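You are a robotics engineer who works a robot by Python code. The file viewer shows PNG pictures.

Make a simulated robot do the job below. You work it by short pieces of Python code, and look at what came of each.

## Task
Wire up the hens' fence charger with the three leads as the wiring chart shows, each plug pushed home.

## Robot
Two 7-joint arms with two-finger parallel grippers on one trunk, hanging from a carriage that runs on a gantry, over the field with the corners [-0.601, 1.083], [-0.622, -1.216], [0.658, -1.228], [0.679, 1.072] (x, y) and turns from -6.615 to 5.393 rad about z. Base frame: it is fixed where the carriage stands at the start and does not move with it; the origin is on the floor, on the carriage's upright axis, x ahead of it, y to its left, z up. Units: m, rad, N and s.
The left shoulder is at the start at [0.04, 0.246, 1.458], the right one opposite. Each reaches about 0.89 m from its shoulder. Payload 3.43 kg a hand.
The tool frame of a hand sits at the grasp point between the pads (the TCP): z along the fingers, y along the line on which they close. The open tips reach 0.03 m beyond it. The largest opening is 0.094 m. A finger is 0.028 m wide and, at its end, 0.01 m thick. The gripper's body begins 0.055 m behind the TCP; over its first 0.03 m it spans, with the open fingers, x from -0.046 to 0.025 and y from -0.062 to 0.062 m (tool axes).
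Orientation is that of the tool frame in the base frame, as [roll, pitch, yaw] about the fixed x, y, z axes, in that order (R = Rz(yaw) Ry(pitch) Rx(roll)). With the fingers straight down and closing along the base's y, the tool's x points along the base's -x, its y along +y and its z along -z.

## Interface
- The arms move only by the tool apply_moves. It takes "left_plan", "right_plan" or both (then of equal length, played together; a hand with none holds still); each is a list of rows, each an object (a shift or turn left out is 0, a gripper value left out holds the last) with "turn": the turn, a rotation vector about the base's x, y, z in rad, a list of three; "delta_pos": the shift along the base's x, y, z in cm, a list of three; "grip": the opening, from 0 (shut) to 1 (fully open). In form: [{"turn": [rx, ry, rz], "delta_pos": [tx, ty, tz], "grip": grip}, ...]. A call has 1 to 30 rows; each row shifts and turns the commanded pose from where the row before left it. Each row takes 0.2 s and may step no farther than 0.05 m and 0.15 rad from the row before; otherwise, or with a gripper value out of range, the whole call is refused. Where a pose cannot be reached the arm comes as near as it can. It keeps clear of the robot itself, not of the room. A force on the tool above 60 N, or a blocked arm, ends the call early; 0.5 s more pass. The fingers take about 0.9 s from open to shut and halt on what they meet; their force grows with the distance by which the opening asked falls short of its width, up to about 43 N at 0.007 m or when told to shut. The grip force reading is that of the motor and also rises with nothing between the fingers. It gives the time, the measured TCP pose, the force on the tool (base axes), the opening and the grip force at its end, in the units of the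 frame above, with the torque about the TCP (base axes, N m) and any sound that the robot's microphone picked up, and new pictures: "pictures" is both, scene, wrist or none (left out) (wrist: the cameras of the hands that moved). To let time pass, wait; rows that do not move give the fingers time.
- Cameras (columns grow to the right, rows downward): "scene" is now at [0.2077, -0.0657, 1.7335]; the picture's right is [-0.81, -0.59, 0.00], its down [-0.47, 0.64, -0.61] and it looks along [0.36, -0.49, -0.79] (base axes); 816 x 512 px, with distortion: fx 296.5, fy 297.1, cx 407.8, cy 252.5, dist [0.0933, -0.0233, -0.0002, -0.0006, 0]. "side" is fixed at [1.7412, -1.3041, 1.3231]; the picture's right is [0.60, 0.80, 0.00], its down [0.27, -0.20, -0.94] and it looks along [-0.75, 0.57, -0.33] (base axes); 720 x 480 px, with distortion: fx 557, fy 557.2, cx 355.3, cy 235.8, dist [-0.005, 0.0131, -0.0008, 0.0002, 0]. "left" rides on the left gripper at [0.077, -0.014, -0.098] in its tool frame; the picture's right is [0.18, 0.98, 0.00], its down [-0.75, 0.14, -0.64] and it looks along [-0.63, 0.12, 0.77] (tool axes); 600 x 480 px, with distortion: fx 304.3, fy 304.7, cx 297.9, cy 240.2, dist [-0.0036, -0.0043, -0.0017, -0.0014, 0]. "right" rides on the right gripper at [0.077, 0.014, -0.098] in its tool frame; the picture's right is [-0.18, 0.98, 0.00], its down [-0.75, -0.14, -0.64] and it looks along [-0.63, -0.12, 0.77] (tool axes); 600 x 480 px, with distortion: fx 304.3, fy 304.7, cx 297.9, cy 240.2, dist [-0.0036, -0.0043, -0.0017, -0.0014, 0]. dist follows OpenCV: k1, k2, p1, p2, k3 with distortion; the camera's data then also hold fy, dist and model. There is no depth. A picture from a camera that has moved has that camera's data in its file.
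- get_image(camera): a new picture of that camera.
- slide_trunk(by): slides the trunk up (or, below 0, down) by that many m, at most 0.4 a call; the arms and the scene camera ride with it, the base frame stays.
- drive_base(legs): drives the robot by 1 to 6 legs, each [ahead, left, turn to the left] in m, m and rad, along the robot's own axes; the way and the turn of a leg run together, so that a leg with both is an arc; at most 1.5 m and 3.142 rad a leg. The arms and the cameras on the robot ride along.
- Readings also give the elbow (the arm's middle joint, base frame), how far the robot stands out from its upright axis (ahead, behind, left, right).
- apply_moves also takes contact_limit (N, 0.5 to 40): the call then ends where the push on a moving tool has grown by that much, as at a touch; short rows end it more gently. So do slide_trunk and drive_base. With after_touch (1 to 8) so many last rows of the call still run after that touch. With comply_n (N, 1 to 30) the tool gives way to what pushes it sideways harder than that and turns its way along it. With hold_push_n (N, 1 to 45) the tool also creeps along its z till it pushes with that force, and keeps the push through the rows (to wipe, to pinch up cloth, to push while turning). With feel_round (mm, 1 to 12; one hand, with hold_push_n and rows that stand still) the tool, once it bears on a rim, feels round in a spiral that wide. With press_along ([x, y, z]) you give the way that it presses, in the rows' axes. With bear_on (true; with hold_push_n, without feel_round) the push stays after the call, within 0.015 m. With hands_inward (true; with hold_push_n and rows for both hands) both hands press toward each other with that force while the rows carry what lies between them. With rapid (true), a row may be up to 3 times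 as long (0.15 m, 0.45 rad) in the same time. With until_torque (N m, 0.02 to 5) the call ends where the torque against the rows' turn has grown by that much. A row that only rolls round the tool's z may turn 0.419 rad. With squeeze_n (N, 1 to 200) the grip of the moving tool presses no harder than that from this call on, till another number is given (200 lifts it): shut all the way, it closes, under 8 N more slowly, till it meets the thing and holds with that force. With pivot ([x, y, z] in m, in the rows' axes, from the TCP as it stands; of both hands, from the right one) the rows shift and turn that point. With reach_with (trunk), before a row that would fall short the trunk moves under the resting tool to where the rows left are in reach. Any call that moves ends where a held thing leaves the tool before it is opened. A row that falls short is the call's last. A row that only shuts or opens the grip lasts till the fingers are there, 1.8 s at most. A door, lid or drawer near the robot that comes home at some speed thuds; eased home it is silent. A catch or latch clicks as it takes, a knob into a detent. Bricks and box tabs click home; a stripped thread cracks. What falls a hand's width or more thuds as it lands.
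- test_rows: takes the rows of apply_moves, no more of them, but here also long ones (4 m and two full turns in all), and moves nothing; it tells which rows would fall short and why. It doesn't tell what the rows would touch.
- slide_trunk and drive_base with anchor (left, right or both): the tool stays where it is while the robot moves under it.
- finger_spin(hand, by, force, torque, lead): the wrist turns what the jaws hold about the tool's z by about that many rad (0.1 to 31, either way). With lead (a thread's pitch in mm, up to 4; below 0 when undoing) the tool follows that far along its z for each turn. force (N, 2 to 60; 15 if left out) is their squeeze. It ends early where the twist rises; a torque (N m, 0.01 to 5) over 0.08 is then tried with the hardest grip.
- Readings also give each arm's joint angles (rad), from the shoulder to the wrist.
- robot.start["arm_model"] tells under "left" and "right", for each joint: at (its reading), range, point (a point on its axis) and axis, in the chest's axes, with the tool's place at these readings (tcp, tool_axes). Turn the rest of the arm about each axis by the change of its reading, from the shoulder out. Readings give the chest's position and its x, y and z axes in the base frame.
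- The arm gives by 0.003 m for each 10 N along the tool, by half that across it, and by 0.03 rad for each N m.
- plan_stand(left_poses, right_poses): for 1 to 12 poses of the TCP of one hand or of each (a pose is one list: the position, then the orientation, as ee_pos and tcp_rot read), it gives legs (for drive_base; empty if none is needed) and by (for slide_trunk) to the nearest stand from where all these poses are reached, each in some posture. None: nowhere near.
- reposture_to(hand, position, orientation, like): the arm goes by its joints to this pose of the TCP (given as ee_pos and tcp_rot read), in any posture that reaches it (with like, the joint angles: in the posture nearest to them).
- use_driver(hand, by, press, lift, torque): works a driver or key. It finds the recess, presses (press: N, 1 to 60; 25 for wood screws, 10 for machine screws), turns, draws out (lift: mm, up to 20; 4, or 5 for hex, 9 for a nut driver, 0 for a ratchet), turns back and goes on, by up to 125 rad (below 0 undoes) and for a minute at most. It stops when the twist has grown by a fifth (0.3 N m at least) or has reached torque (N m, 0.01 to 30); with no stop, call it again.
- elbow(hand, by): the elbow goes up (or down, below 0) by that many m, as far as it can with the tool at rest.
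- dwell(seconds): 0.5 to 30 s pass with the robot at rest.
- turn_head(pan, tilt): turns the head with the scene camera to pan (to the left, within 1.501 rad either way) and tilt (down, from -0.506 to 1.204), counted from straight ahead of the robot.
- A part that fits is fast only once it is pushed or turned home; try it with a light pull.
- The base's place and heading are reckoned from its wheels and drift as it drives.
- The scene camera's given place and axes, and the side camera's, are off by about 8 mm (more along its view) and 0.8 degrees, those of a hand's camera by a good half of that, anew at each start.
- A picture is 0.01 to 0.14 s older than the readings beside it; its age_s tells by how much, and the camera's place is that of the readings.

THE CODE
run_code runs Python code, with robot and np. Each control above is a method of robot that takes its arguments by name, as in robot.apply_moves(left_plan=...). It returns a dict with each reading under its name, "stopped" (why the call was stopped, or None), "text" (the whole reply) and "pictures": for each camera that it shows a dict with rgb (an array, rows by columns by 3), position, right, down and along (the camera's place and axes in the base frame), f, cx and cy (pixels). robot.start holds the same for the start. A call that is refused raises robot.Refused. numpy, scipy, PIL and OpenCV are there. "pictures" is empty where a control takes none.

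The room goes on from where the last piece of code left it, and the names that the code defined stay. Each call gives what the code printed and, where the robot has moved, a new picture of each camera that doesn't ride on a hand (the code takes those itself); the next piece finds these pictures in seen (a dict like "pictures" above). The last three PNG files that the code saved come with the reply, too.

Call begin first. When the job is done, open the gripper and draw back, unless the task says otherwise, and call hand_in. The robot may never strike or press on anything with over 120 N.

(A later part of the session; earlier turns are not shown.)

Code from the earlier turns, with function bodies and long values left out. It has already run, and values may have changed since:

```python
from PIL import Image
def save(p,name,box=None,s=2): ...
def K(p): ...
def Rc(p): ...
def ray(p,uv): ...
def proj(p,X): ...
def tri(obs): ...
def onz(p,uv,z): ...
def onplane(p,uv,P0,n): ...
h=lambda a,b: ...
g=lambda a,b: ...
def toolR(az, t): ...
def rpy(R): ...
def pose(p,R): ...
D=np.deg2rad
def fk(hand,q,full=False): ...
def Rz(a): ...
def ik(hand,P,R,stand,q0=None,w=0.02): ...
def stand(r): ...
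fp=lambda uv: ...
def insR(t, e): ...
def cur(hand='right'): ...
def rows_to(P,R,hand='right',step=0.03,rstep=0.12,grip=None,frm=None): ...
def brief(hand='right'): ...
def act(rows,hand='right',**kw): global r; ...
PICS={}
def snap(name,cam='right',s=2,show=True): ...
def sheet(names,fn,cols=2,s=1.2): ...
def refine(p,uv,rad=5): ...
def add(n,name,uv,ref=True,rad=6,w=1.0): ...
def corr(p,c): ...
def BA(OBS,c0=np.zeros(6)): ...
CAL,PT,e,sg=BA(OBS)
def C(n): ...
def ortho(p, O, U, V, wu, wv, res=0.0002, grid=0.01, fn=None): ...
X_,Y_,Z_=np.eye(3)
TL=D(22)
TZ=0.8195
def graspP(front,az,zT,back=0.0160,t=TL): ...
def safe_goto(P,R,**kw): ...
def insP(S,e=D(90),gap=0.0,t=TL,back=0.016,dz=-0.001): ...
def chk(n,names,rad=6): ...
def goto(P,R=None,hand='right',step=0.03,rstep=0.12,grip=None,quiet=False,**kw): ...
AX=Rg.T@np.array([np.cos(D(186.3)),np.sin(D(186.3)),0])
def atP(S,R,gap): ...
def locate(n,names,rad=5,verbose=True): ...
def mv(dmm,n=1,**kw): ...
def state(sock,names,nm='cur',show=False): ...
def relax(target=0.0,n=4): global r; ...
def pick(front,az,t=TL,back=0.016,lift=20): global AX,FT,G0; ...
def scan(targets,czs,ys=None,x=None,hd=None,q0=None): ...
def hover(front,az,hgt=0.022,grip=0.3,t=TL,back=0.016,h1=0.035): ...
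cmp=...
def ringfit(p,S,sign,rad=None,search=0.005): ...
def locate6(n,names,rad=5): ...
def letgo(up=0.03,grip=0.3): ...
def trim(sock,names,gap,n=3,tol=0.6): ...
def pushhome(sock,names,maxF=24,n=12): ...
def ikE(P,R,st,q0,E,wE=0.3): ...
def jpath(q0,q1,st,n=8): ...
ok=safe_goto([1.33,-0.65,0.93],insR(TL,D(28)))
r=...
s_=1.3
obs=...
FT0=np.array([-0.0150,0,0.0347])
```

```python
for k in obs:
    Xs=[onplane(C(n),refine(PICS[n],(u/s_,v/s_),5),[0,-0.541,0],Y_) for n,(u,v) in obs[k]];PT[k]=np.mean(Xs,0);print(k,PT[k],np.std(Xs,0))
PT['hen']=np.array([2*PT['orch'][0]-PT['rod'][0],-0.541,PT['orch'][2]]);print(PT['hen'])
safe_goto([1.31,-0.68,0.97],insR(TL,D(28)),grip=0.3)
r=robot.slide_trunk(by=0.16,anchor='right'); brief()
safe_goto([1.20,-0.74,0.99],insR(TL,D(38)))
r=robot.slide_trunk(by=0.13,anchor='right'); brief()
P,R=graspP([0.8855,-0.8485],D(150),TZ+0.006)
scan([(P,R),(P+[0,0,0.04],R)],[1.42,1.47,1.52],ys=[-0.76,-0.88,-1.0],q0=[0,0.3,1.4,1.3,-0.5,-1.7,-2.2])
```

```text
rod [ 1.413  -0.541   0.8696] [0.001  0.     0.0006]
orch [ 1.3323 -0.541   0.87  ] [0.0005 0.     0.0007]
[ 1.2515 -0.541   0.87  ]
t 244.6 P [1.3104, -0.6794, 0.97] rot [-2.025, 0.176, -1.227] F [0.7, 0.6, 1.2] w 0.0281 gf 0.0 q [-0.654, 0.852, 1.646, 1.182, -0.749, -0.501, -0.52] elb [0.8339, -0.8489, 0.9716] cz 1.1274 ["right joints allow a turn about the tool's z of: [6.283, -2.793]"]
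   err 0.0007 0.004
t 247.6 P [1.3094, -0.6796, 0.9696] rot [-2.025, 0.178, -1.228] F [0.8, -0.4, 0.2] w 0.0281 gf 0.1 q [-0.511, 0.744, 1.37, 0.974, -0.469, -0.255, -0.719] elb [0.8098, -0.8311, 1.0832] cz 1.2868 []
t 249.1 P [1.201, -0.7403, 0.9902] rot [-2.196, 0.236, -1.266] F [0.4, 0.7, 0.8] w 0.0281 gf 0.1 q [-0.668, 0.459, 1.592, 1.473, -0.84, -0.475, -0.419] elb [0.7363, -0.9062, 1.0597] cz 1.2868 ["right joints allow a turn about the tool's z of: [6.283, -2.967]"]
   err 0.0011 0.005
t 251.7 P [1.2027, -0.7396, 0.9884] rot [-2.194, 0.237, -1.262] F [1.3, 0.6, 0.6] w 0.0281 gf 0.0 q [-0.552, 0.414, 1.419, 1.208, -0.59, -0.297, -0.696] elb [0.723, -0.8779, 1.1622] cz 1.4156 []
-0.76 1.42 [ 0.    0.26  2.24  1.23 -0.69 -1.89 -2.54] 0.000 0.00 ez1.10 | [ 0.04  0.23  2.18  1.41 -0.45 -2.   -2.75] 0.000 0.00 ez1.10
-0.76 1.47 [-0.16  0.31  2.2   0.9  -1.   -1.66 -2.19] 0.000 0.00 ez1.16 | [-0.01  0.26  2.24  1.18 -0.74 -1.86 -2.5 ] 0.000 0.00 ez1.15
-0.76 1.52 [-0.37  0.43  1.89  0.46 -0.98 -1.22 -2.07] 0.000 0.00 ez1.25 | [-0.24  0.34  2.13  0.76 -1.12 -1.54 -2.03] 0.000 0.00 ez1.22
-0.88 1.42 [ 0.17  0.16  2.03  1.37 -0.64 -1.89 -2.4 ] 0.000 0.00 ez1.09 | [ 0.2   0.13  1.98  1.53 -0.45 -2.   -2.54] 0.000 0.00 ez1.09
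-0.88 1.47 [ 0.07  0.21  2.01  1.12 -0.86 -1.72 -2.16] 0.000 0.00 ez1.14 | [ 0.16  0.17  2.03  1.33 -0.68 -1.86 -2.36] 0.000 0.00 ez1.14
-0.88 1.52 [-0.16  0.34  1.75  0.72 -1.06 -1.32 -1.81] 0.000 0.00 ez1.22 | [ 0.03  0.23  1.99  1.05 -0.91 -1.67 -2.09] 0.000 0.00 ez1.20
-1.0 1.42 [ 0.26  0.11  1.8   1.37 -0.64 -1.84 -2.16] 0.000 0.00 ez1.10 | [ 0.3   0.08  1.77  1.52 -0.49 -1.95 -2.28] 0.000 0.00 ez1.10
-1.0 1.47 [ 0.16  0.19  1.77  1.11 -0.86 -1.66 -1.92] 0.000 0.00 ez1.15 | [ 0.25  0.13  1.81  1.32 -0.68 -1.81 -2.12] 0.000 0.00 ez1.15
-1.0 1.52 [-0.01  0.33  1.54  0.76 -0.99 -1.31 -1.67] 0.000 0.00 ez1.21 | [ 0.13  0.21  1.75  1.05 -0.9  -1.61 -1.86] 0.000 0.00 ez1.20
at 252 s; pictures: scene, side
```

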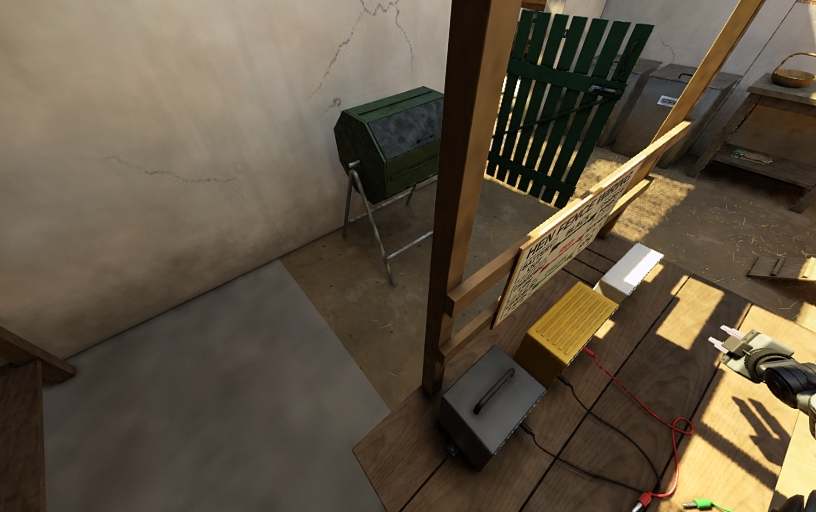

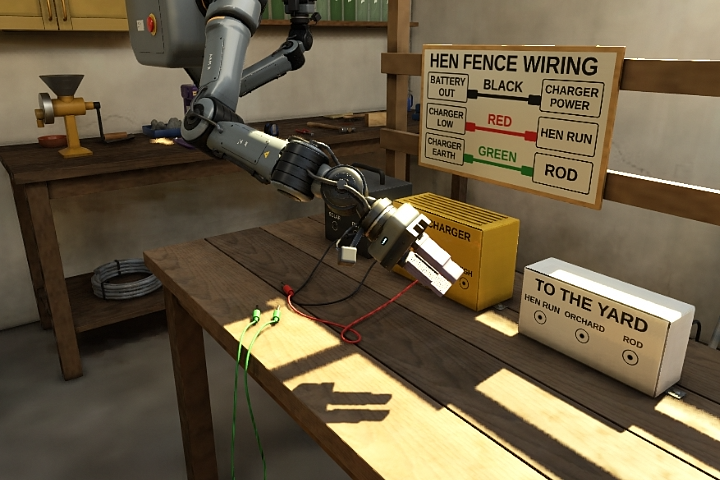

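```python
r=robot.slide_trunk(by=0.04)
ok=safe_goto([1.02,-0.82,0.98],insR(D(10),D(80)),grip=1.0)
if ok: ok=safe_goto([0.90,-0.85,0.93],toolR(D(100),D(0))); snap('v1')
if ok: ok=safe_goto([0.875,-0.865,0.93],toolR(D(150),D(0))); snap('v2')
a=np.hstack([ortho(C('v1'),[0.88,-0.865,0.8265],X_,Y_,0.12,0.12),ortho(C('v2'),[0.88,-0.865,0.8265],X_,Y_,0.12,0.12)]);Image.fromarray(a).save('a.png')
```

```text
t 254.8 P [1.0173, -0.82, 0.9825] rot [-2.963, 0.173, -1.543] F [-1.1, -0.3, -0.5] w 0.0939 gf 0.0 q [-0.803, 0.333, 1.429, 1.412, -1.347, -0.583, 0.066] elb [0.6958, -0.9432, 1.2355] cz 1.4562 ["right joints allow a turn about the tool's z of: [2.967, -3.316]"]
   err 0.0037 0.004
t 256.3 P [0.9029, -0.8522, 0.9262] rot [3.14, 0.004, -1.39] F [-0.3, -0.1, -0.2] w 0.0939 gf 0.0 q [-0.908, 0.188, 1.203, 1.578, -1.356, -0.646, 0.061] elb [0.6485, -0.9746, 1.2489] cz 1.4563 ["right joints allow a turn about the tool's z of: [2.967, -3.142]"]
   err 0.0053 0.008
t 258.3 P [0.875, -0.864, 0.9314] rot [-3.14, -0.003, -0.522] F [0.4, 0.6, -0.2] w 0.0939 gf 0.1 q [-1.066, 0.168, 1.075, 1.695, -1.23, -0.543, -0.733] elb [0.6411, -1.0075, 1.2846] cz 1.4574 ["right joints allow a turn about the tool's z of: [3.84, -2.269]"]
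   err 0.0017 0.004
at 258 s; pictures: scene, side, v1.png, v2.png, a.png
```

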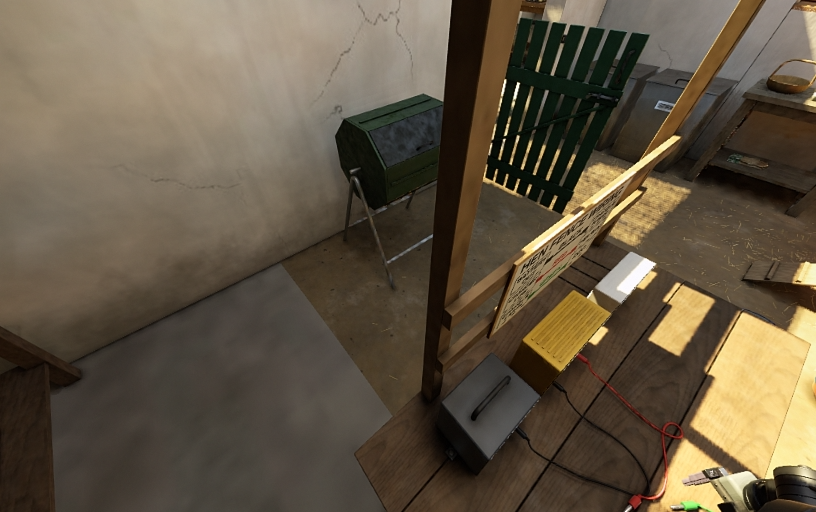

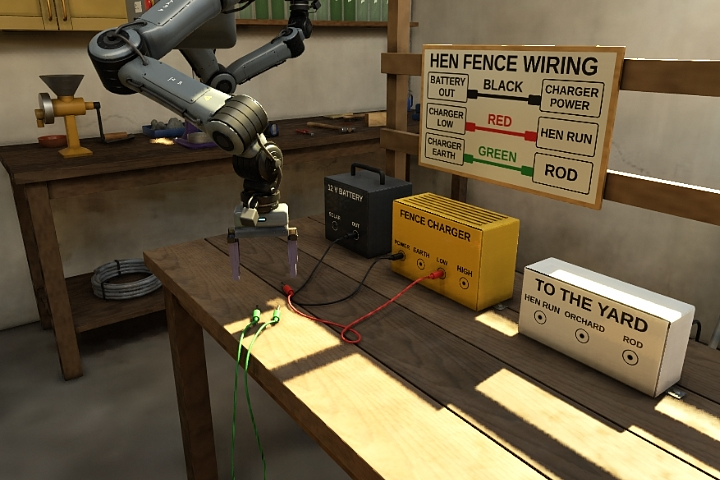

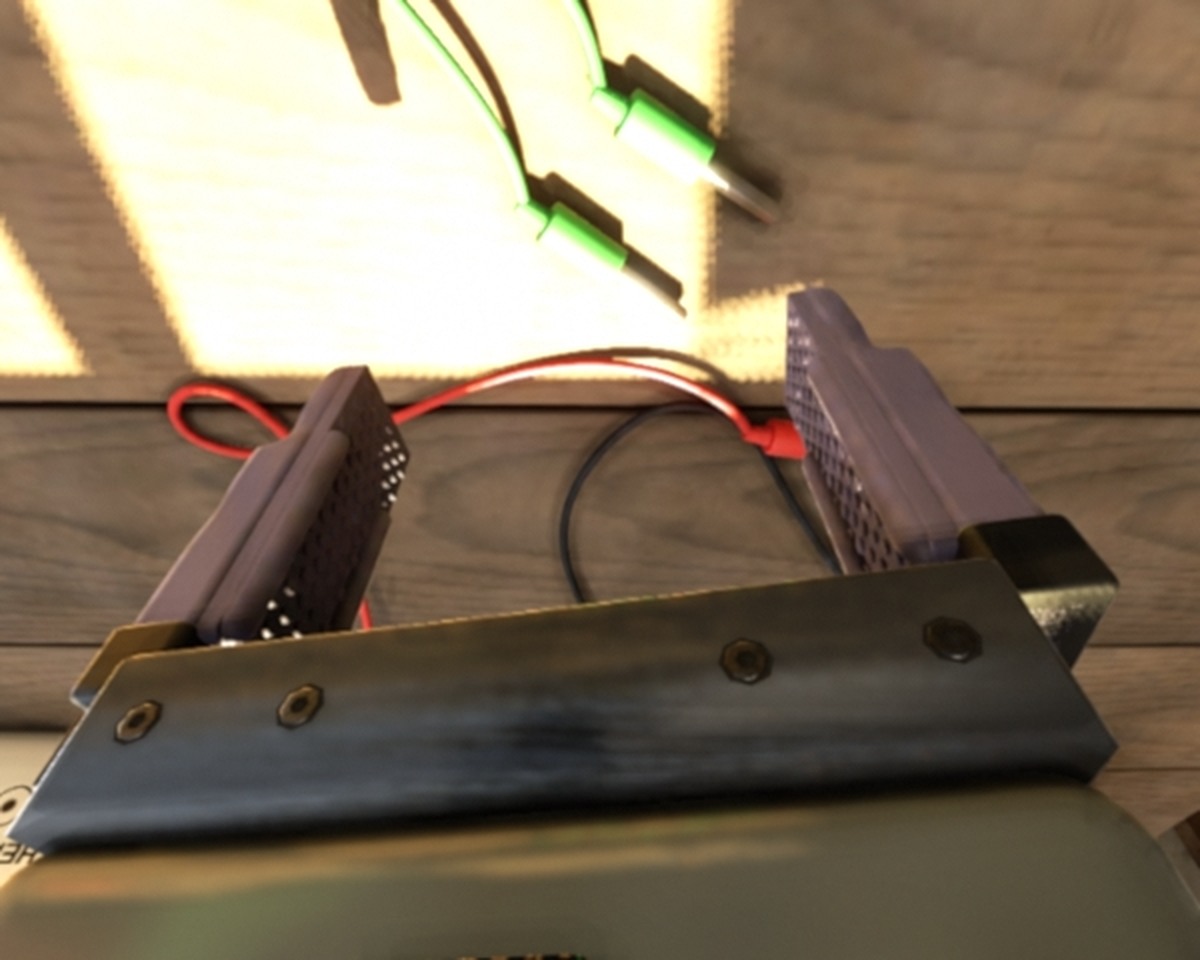

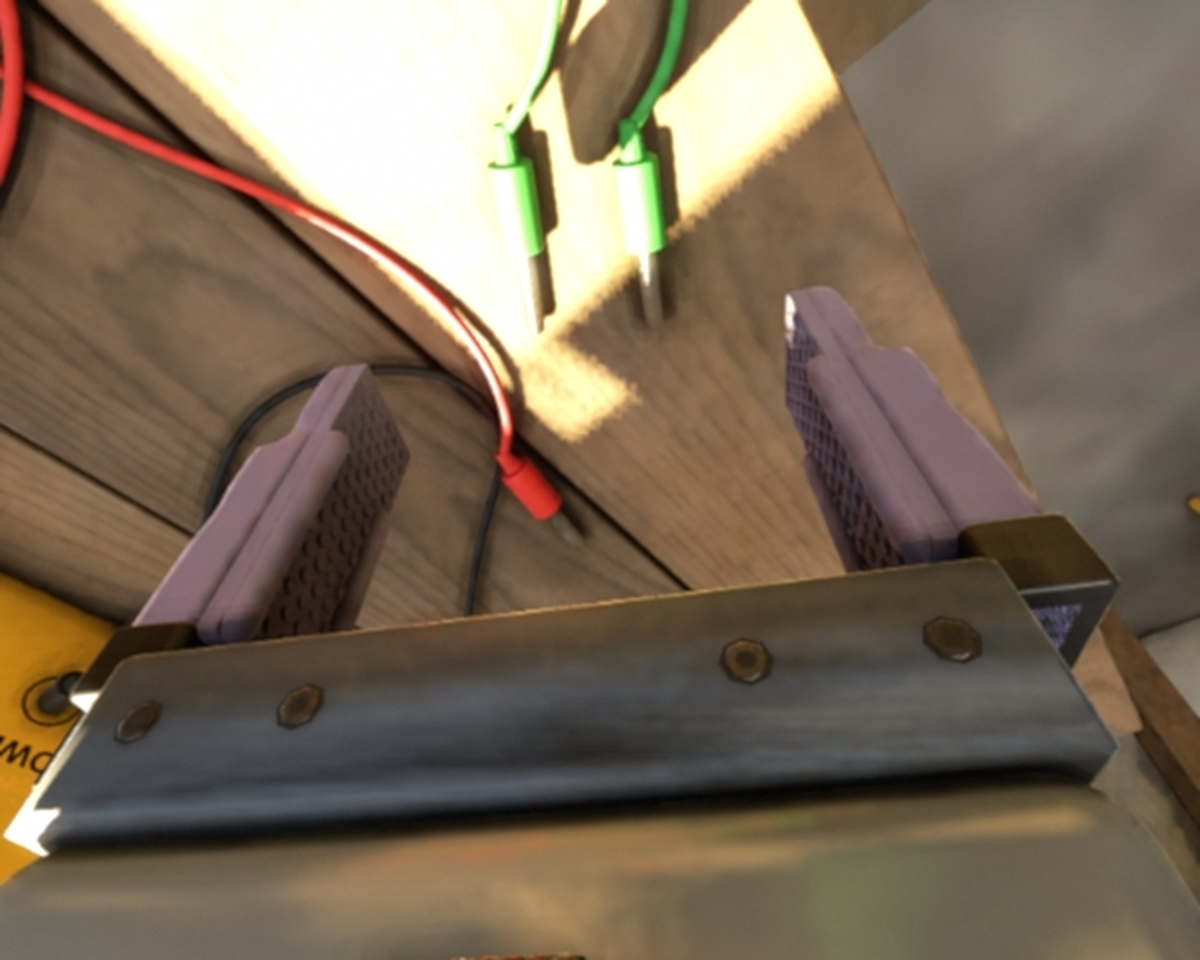

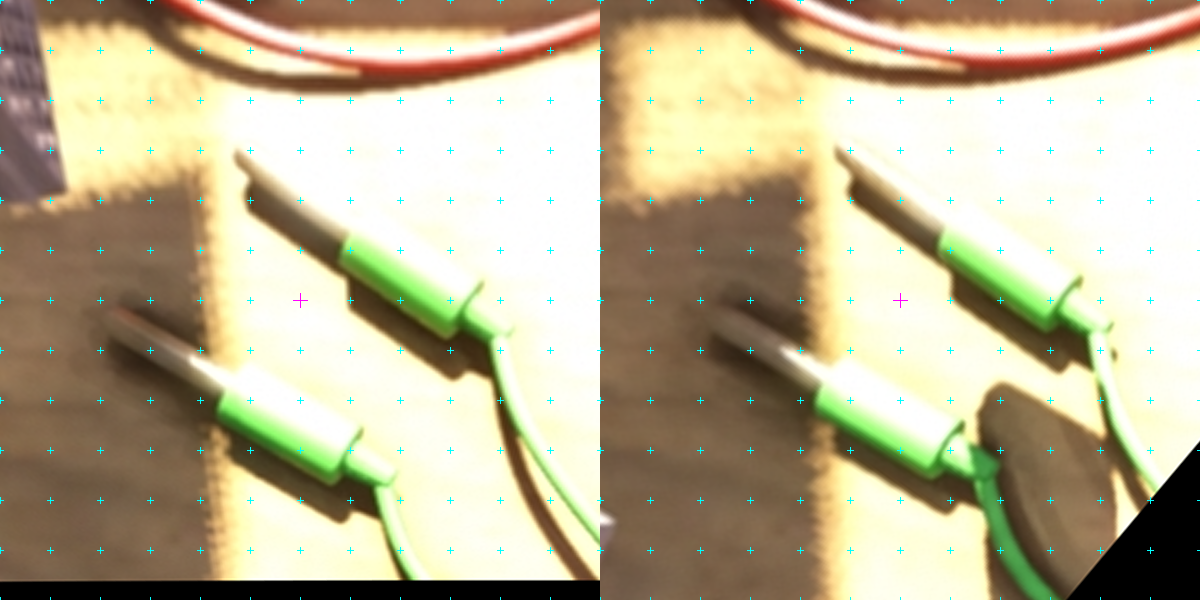

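```python
F,AZ=[0.8914,-0.8514],D(145)
P,R=graspP(F,AZ,TZ+0.006)
print(robot.test_rows(right_plan=rows_to(P+[0,0,0.035],R)+[{'delta_pos':[0,0,-1]}]*4)['text'])
q,ep,er,pts=ik('right',P,R,stand(r),r['right_joint angles']);print(q,ep,er,pts[3])
hover(F,AZ)
```

```text
every row is in reach
[-0.9788  0.6655  0.5917  0.8948 -1.1154  0.2452 -0.7864] 1.8348197254496985e-05 3.3396414457134665e-05 [ 0.78   -0.9239  1.2932]
t 260.4 P [0.9122, -0.8681, 0.8747] rot [3.136, 0.381, -0.611] F [0.5, 0.4, 0.1] w 0.0287 gf 0.1 q [-0.878, 0.532, 0.977, 0.871, -1.377, -0.12, -0.969] elb [0.7519, -0.9296, 1.267] cz 1.4574 ["right joints allow a turn about the tool's z of: [4.014, -2.443]"]
   err 0.002 0.006
at 260 s; pictures: scene, side, hv.png
```

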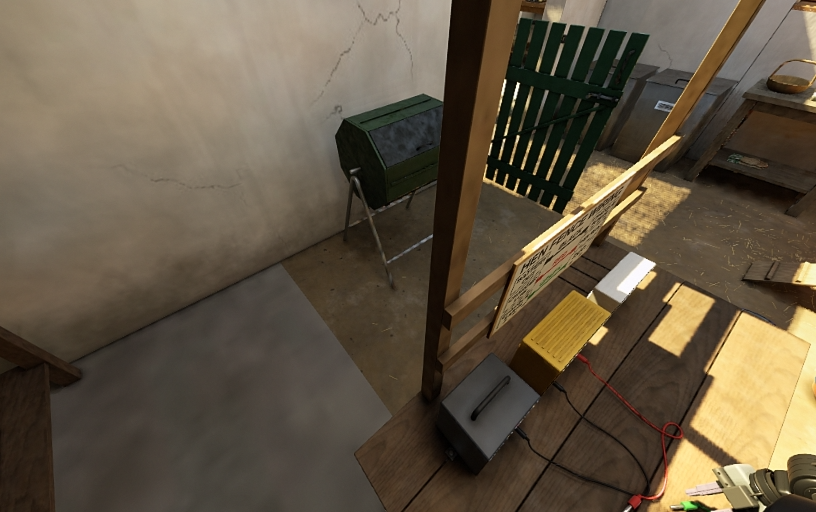

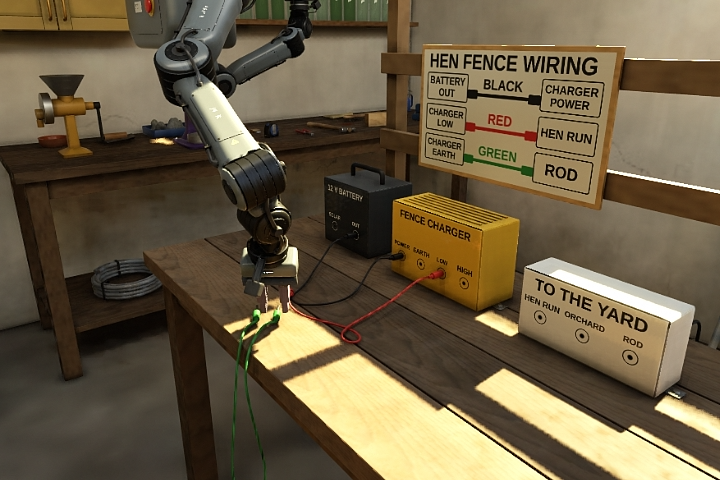

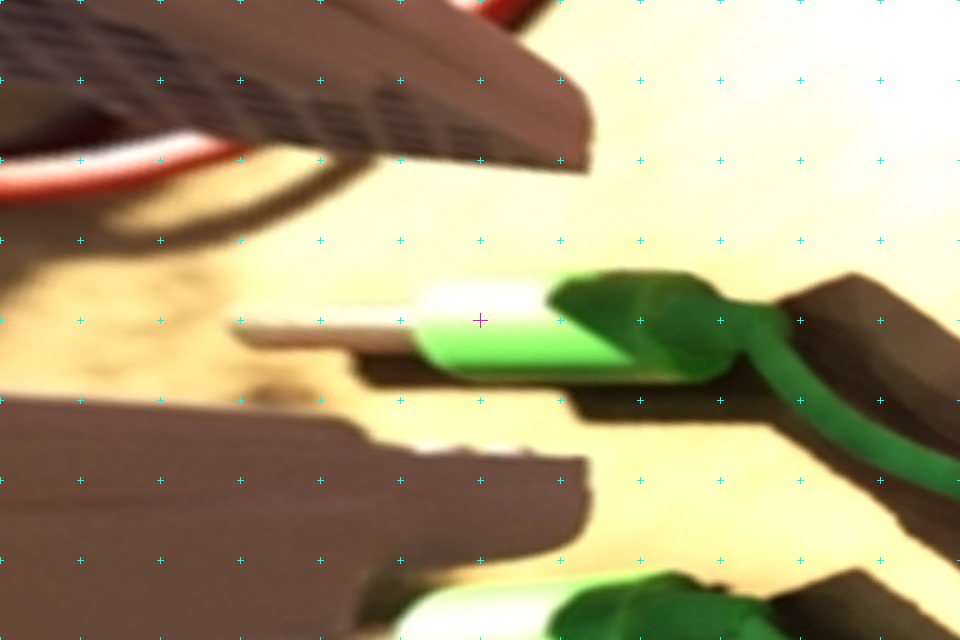

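```python
F=[0.8899,-0.8510]
if pick(F,AZ,lift=25):
    save(PICS['g1'],'g1.png');cmp('ref1','g1',gain=1.3)
```

```text
t 263.4 P [0.9125, -0.868, 0.8522] rot [-3.137, 0.382, -0.615] F [-0.1, 0.3, -0.7] w 0.0287 gf 0.1 q [-0.827, 0.553, 0.927, 0.77, -1.328, -0.099, -1.023] elb [0.7548, -0.9163, 1.2567] cz 1.4574 ["right joints allow a turn about the tool's z of: [4.189, -2.618]", "stopped in row 9 (right hand): the force on the tool changed by as much as was asked; the commanded pose now lies on the row's line, as far along as the tool got"]
t 266.2 P [0.913, -0.8677, 0.8522] rot [-3.139, 0.381, -0.617] F [-0.2, 0.0, 0.5] w 0.0124 gf 41.7 q [-0.826, 0.555, 0.925, 0.768, -1.328, -0.099, -1.021] elb [0.7567, -0.9143, 1.2586] cz 1.4574 ["right joints allow a turn about the tool's z of: [4.189, -2.618]"]
FT [-0.0165  0.      0.0353]
t 267.4 P [0.9117, -0.8666, 0.8782] rot [-3.139, 0.381, -0.617] F [0.6, -0.4, -0.6] w 0.0124 gf 41.6 q [-0.895, 0.515, 0.986, 0.916, -1.374, -0.115, -0.941] elb [0.7458, -0.9326, 1.269] cz 1.4574 ["right joints allow a turn about the tool's z of: [4.014, -2.269]"]
at 267 s; pictures: scene, side, g1.png, cmp.png
```

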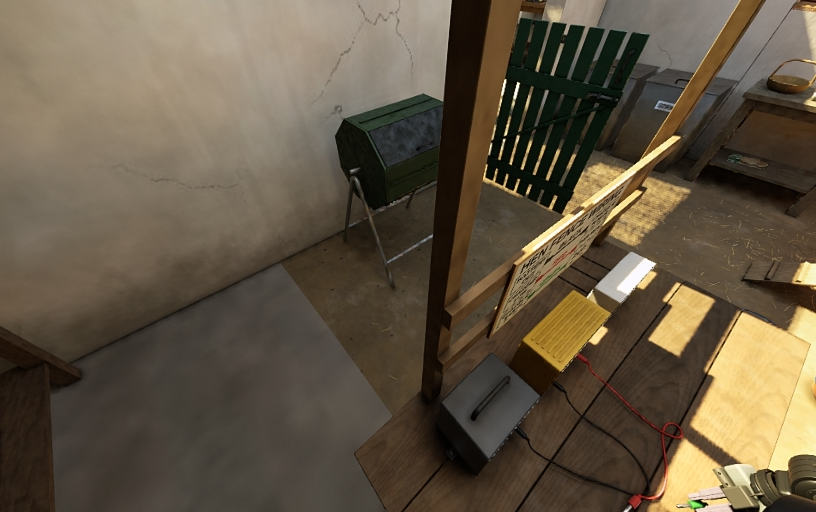

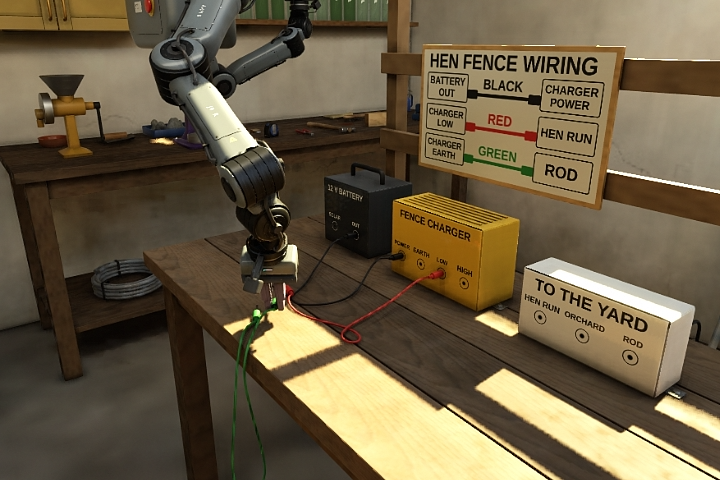

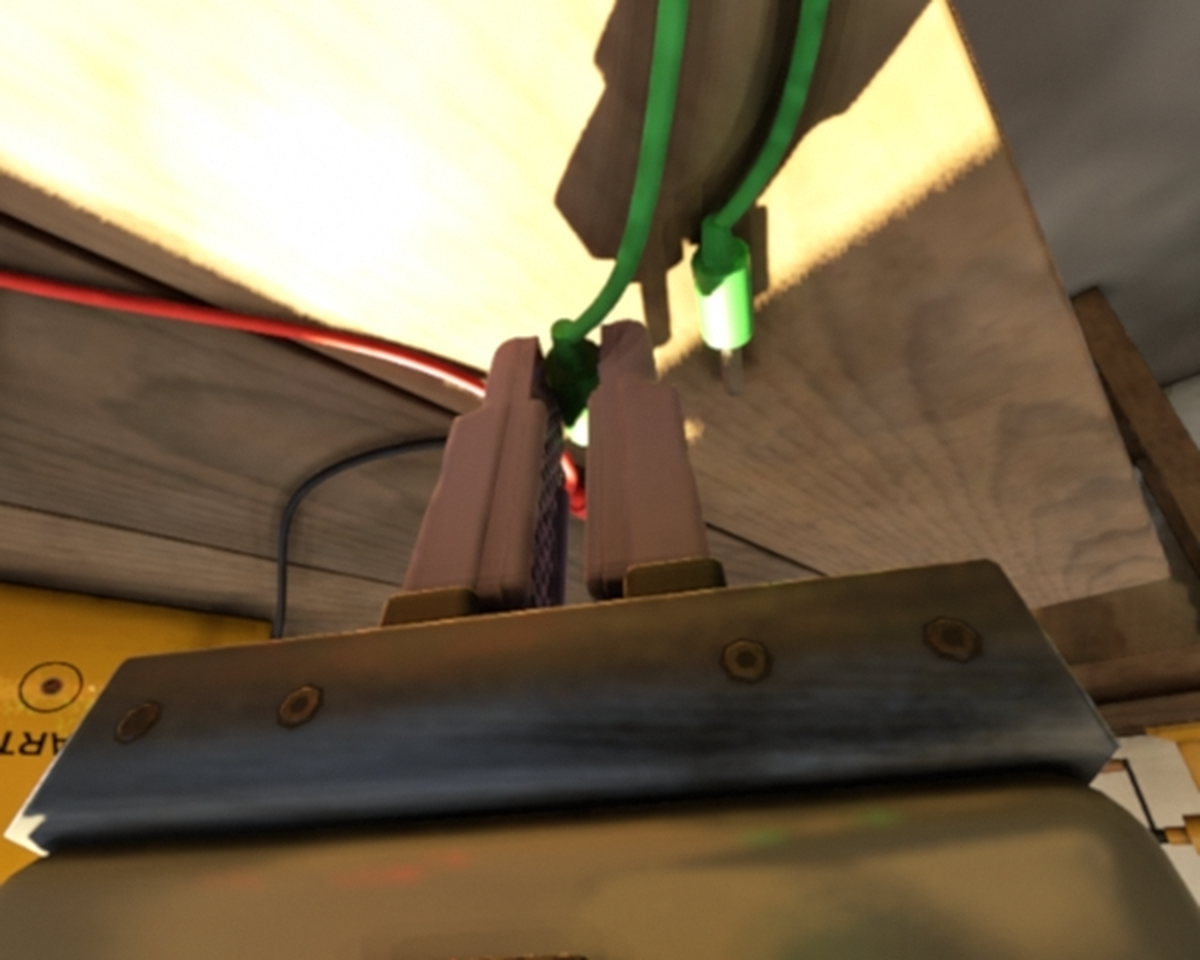

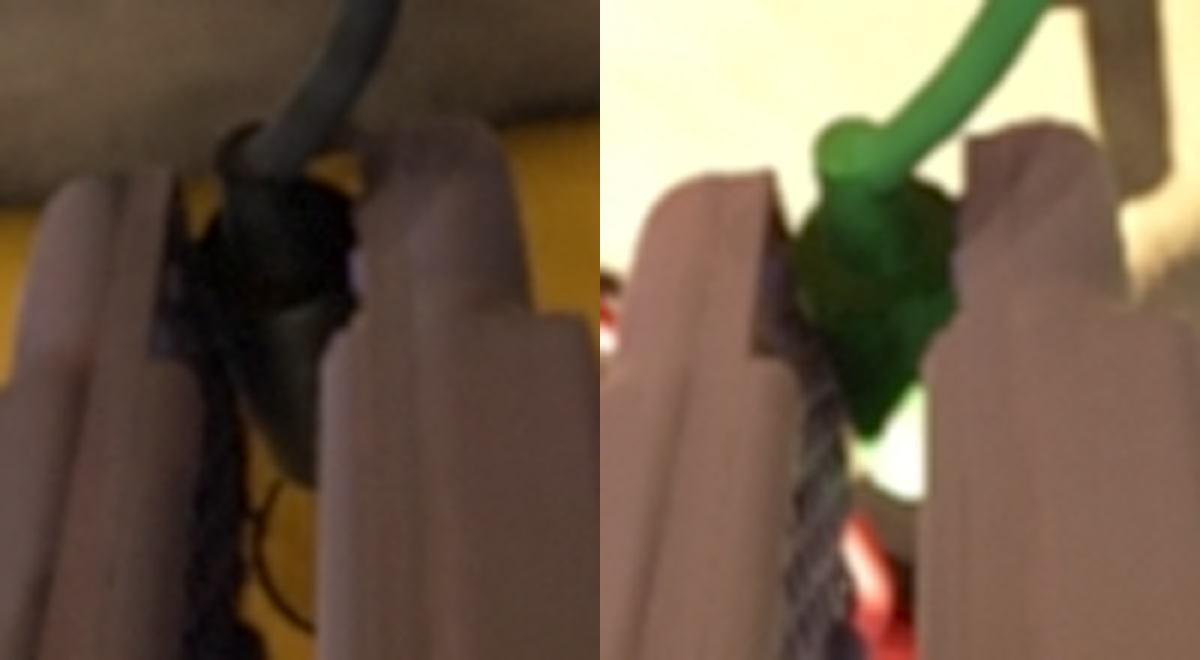

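```python
FT=np.array([-0.0152,0.0013,0.0355]);BIAS=np.zeros(3)
ok=safe_goto([0.97,-0.81,0.91],toolR(D(115),TL),step=0.012)
if ok: ok=safe_goto([1.08,-0.77,0.93],insR(TL,D(65)),step=0.012)
if ok:
    r=robot.slide_trunk(by=-0.08,anchor='right'); brief()
```

```text
t 269.6 P [0.9715, -0.8103, 0.909] rot [3.141, 0.39, -1.13] F [0.0, -0.1, 0.4] w 0.0124 gf 41.7 q [-0.85, 0.532, 1.127, 0.976, -1.354, -0.124, -0.414] elb [0.7521, -0.9258, 1.2654] cz 1.4567 ["right joints allow a turn about the tool's z of: [3.491, -2.793]"]
   err 0.0018 0.008
t 272.1 P [1.0807, -0.7711, 0.9315] rot [-2.67, 0.341, -1.4] F [0.8, -0.5, -0.7] w 0.0124 gf 41.5 q [-0.735, 0.353, 1.253, 1.227, -0.857, -0.295, -0.284] elb [0.7004, -0.924, 1.2221] cz 1.4567 ["right joints allow a turn about the tool's z of: [6.283, -3.142]"]
   err 0.002 0.008
t 274.0 P [1.081, -0.7709, 0.9317] rot [-2.67, 0.342, -1.4] F [-0.1, -0.1, 0.0] w 0.0124 gf 41.9 q [-0.806, 0.34, 1.391, 1.435, -1.04, -0.37, -0.11] elb [0.7019, -0.9474, 1.1595] cz 1.3776 []
at 274 s; pictures: scene, side
```

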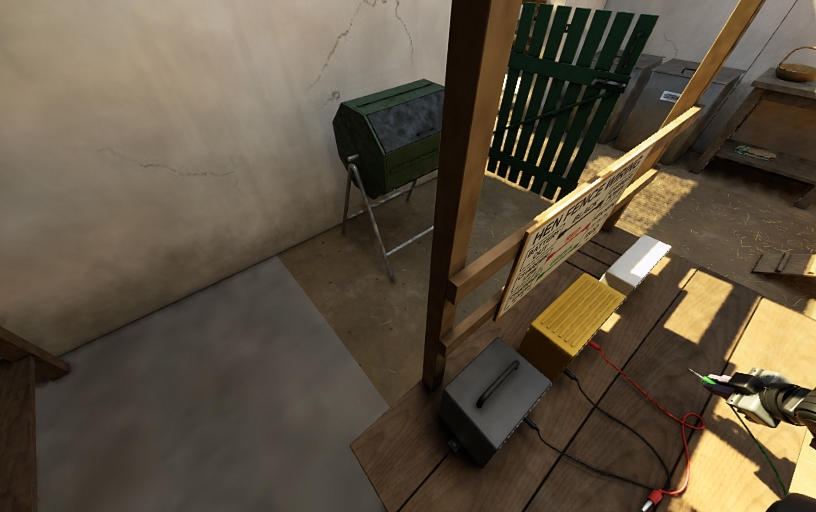

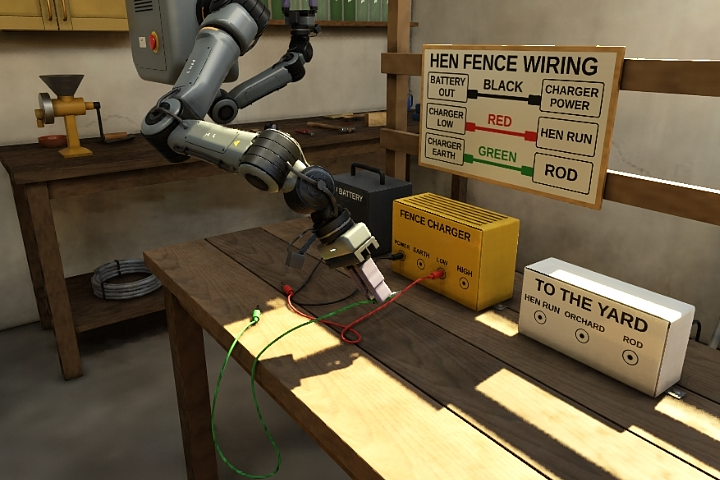

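```python
def elbow_ok(z=0.95): 
    return r['right_elbow'][2]>z and r['right_elbow'][1]<-0.68 and not r['stopped']
ok=safe_goto([1.22,-0.72,0.94],insR(TL,D(40)),step=0.012)
if ok and elbow_ok():
    r=robot.slide_trunk(by=-0.11,anchor='right'); brief()
    ok=safe_goto([1.30,-0.68,0.93],insR(TL,D(30)),step=0.012)
if ok and elbow_ok():
    r=robot.slide_trunk(by=-0.08,anchor='right'); brief()
    ok=safe_goto([1.35,-0.64,0.915],insR(TL,D(24)),step=0.012)
if ok and elbow_ok():
    r=robot.slide_trunk(by=-0.06,anchor='right'); brief()
snap('cur')
```

```text
t 277.2 P [1.2192, -0.7205, 0.9385] rot [-2.23, 0.25, -1.272] F [0.7, -0.5, -0.5] w 0.0124 gf 40.9 q [-0.644, 0.539, 1.23, 1.096, -0.49, -0.204, -0.51] elb [0.7554, -0.8835, 1.149] cz 1.3776 ["right joints allow a turn about the tool's z of: [6.283, -3.316]"]
   err 0.0018 0.007
t 279.4 P [1.221, -0.7204, 0.939] rot [-2.23, 0.25, -1.272] F [-0.7, 0.5, -0.2] w 0.0124 gf 41.7 q [-0.75, 0.541, 1.424, 1.346, -0.702, -0.374, -0.344] elb [0.7623, -0.9121, 1.0671] cz 1.2706 []
t 281.5 P [1.2984, -0.6774, 0.9282] rot [-2.065, 0.186, -1.236] F [-0.9, -0.2, 0.7] w 0.0124 gf 41.6 q [-0.616, 0.745, 1.246, 0.991, -0.417, -0.204, -0.543] elb [0.8103, -0.8511, 1.0756] cz 1.2706 ["right joints allow a turn about the tool's z of: [6.283, -3.142]"]
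   err 0.0035 0.004
t 283.5 P [1.2995, -0.6792, 0.9291] rot [-2.063, 0.189, -1.235] F [0.3, -0.3, -0.1] w 0.0124 gf 41.6 q [-0.712, 0.763, 1.408, 1.147, -0.56, -0.333, -0.452] elb [0.8146, -0.8678, 1.0176] cz 1.1888 []
t 285.4 P [1.3495, -0.6398, 0.914] rot [-1.963, 0.151, -1.22] F [-0.1, -0.8, -0.7] w 0.0124 gf 41.8 q [-0.562, 0.93, 1.201, 0.834, -0.349, -0.173, -0.562] elb [0.8459, -0.8132, 1.0317] cz 1.1888 ["right joints allow a turn about the tool's z of: [6.283, -3.142]"]
   err 0.0011 0.003
t 287.1 P [1.3495, -0.6388, 0.9137] rot [-1.965, 0.151, -1.22] F [-0.8, 0.5, -0.3] w 0.0124 gf 41.8 q [-0.649, 0.949, 1.339, 0.942, -0.449, -0.276, -0.518] elb [0.8512, -0.8269, 0.9861] cz 1.129 []
at 287 s; pictures: scene, side, cur.png
```

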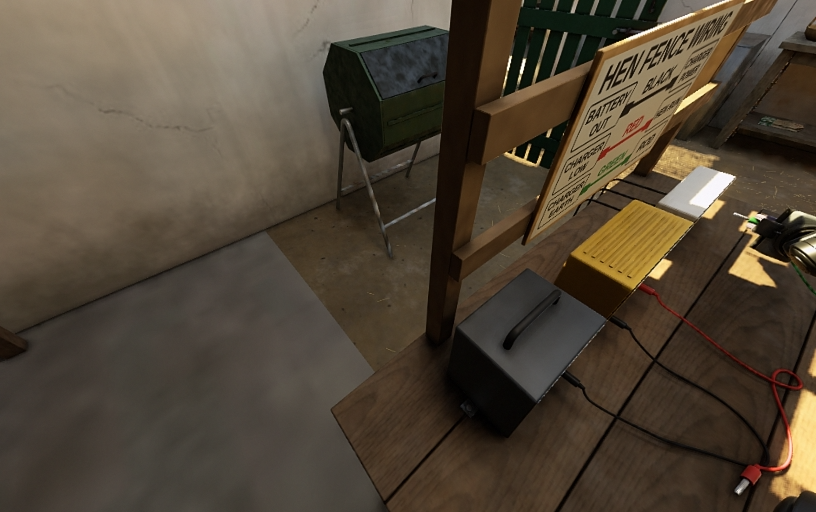

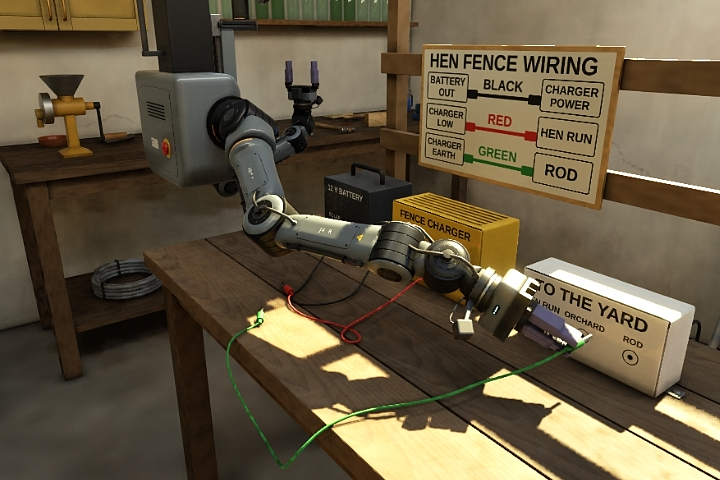

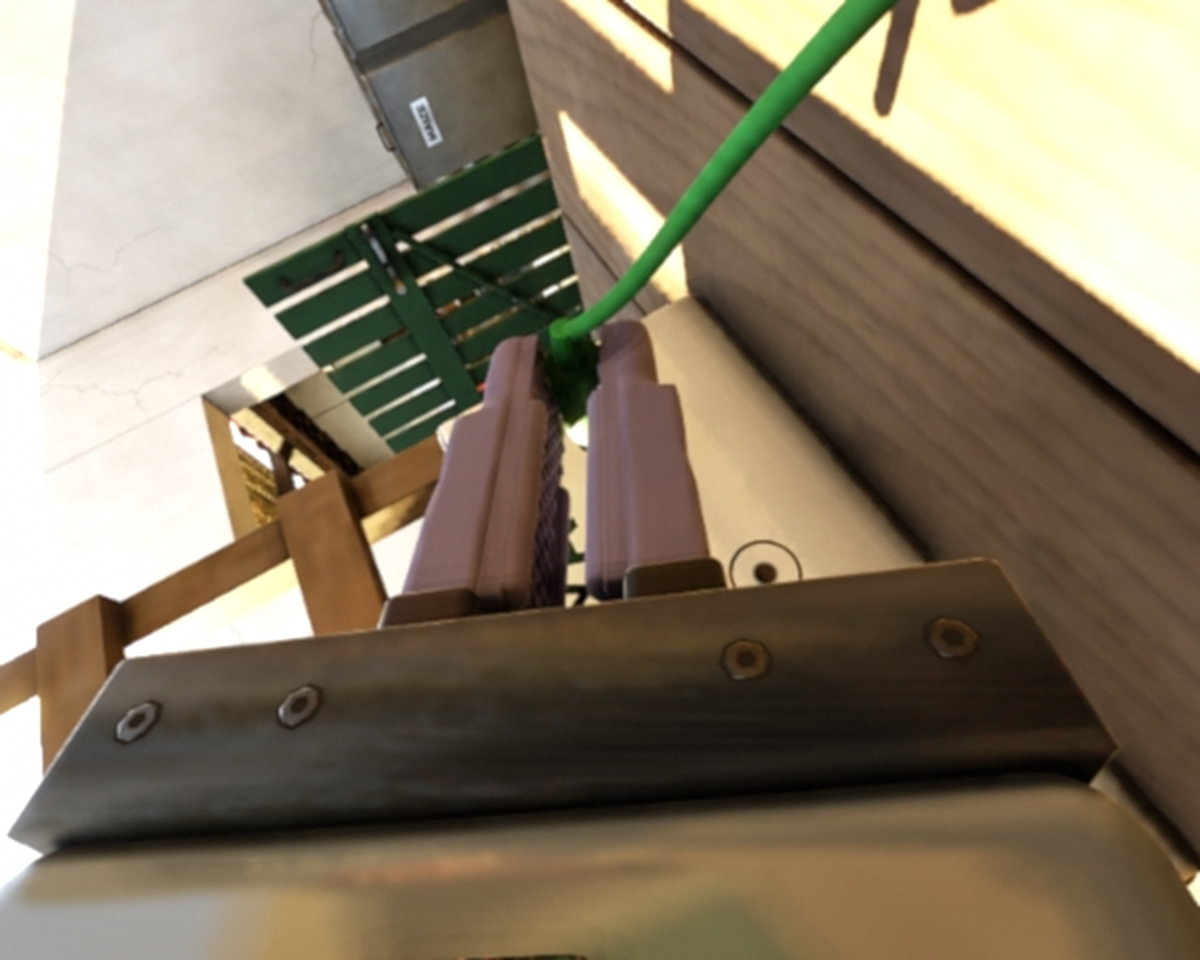

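```python
Rr=insR(TL,D(22))
ok=safe_goto(atP(PT['rod'],Rr,0.042)+[0,0,0.04],Rr,step=0.01)
r=robot.slide_trunk(by=-0.035,anchor='right'); brief()
e=state('rod',['rod'],'ro1',show=True)
print(robot.test_rows(right_plan=[{'delta_pos':[0.3,0,-1]}]*4+[{'delta_pos':[0,1,0]}]*6)['text'])
```

```text
t 288.5 P [1.388, -0.6107, 0.9206] rot [-1.932, 0.143, -1.213] F [0.6, 0.2, 0.0] w 0.0124 gf 42.0 q [-0.506, 1.152, 1.157, 0.606, -0.377, -0.129, -0.548] elb [0.879, -0.7694, 1.0244] cz 1.129 ["right joints allow a turn about the tool's z of: [6.283, -3.316]"]
   err 0.0006 0.004
t 289.6 P [1.3874, -0.6101, 0.9215] rot [-1.931, 0.142, -1.213] F [-0.7, 0.1, -0.5] w 0.0124 gf 42.2 q [-0.578, 1.166, 1.262, 0.661, -0.428, -0.188, -0.538] elb [0.8817, -0.7753, 1.0002] cz 1.0953 []
front-socket mm [ -0.3 -42.   40.4] F [-0.7, 0.1, -0.5] T [0.02, 0.0, 0.0] w 0.0124 P [1.3874, -0.6101, 0.9215] shift [-0.6  0.3  0.   0.1  0.1  0.2] ['rod'] maxres 0.01 []
every row is in reach
at 290 s; pictures: scene, side, ro1.png
```

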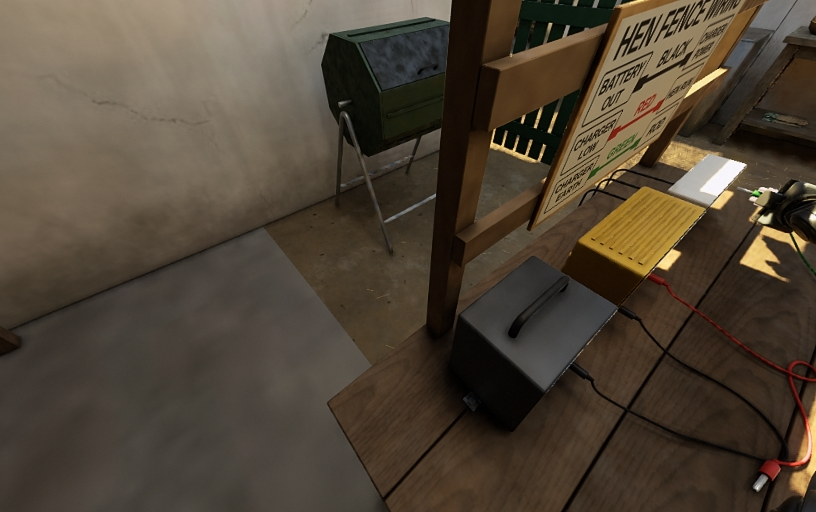

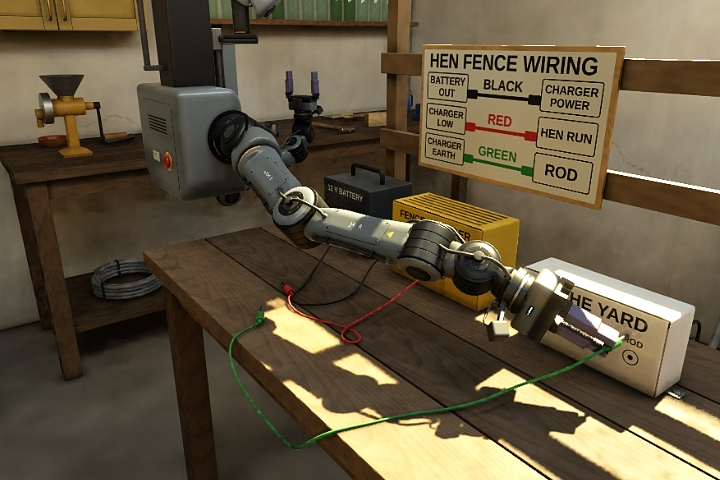

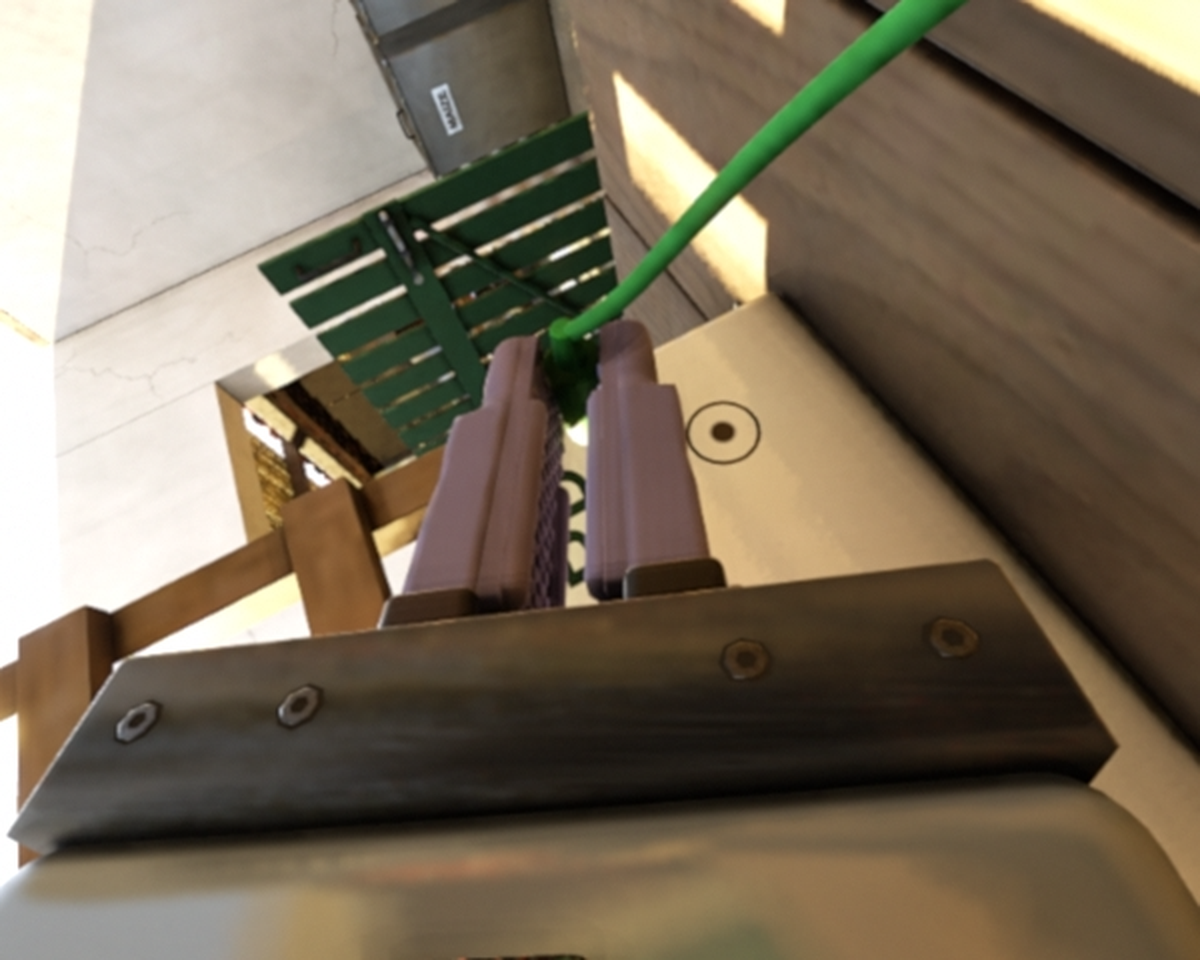

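```python
Pc,Rm=cur();S=Pc+Rm@FT-e;print(S)
goto(atP(S,Rr,0.036),Rr,step=0.005,contact_limit=5)
Pc,Rm=cur();print('front-socket',np.round((Pc+Rm@FT-S)*1000,1),Rm@AX)
snap('ro2')
p=C('ro2');ortho(p,S,X_,Z_,0.14,0.14,res=0.0002,fn='a.png')
snap('sd','side',show=False);save(PICS['sd'],'b.png',box=(520,280,700,420),s=6)
```

```text
[ 1.4124 -0.5407  0.8696]
t 291.8 P [1.3885, -0.604, 0.8811] rot [-1.927, 0.137, -1.213] F [-0.7, 0.2, -0.2] w 0.0124 gf 41.9 q [-0.464, 1.161, 1.094, 0.578, -0.349, -0.11, -0.546] elb [0.8786, -0.7638, 0.9913] cz 1.0953 ["right joints allow a turn about the tool's z of: [6.283, -3.316]"]
   err 0.0008 0.004
front-socket [  0.9 -36.    0.1] [ 0.0009  1.     -0.0028]
at 292 s; pictures: scene, side, ro2.png, a.png, b.png
```

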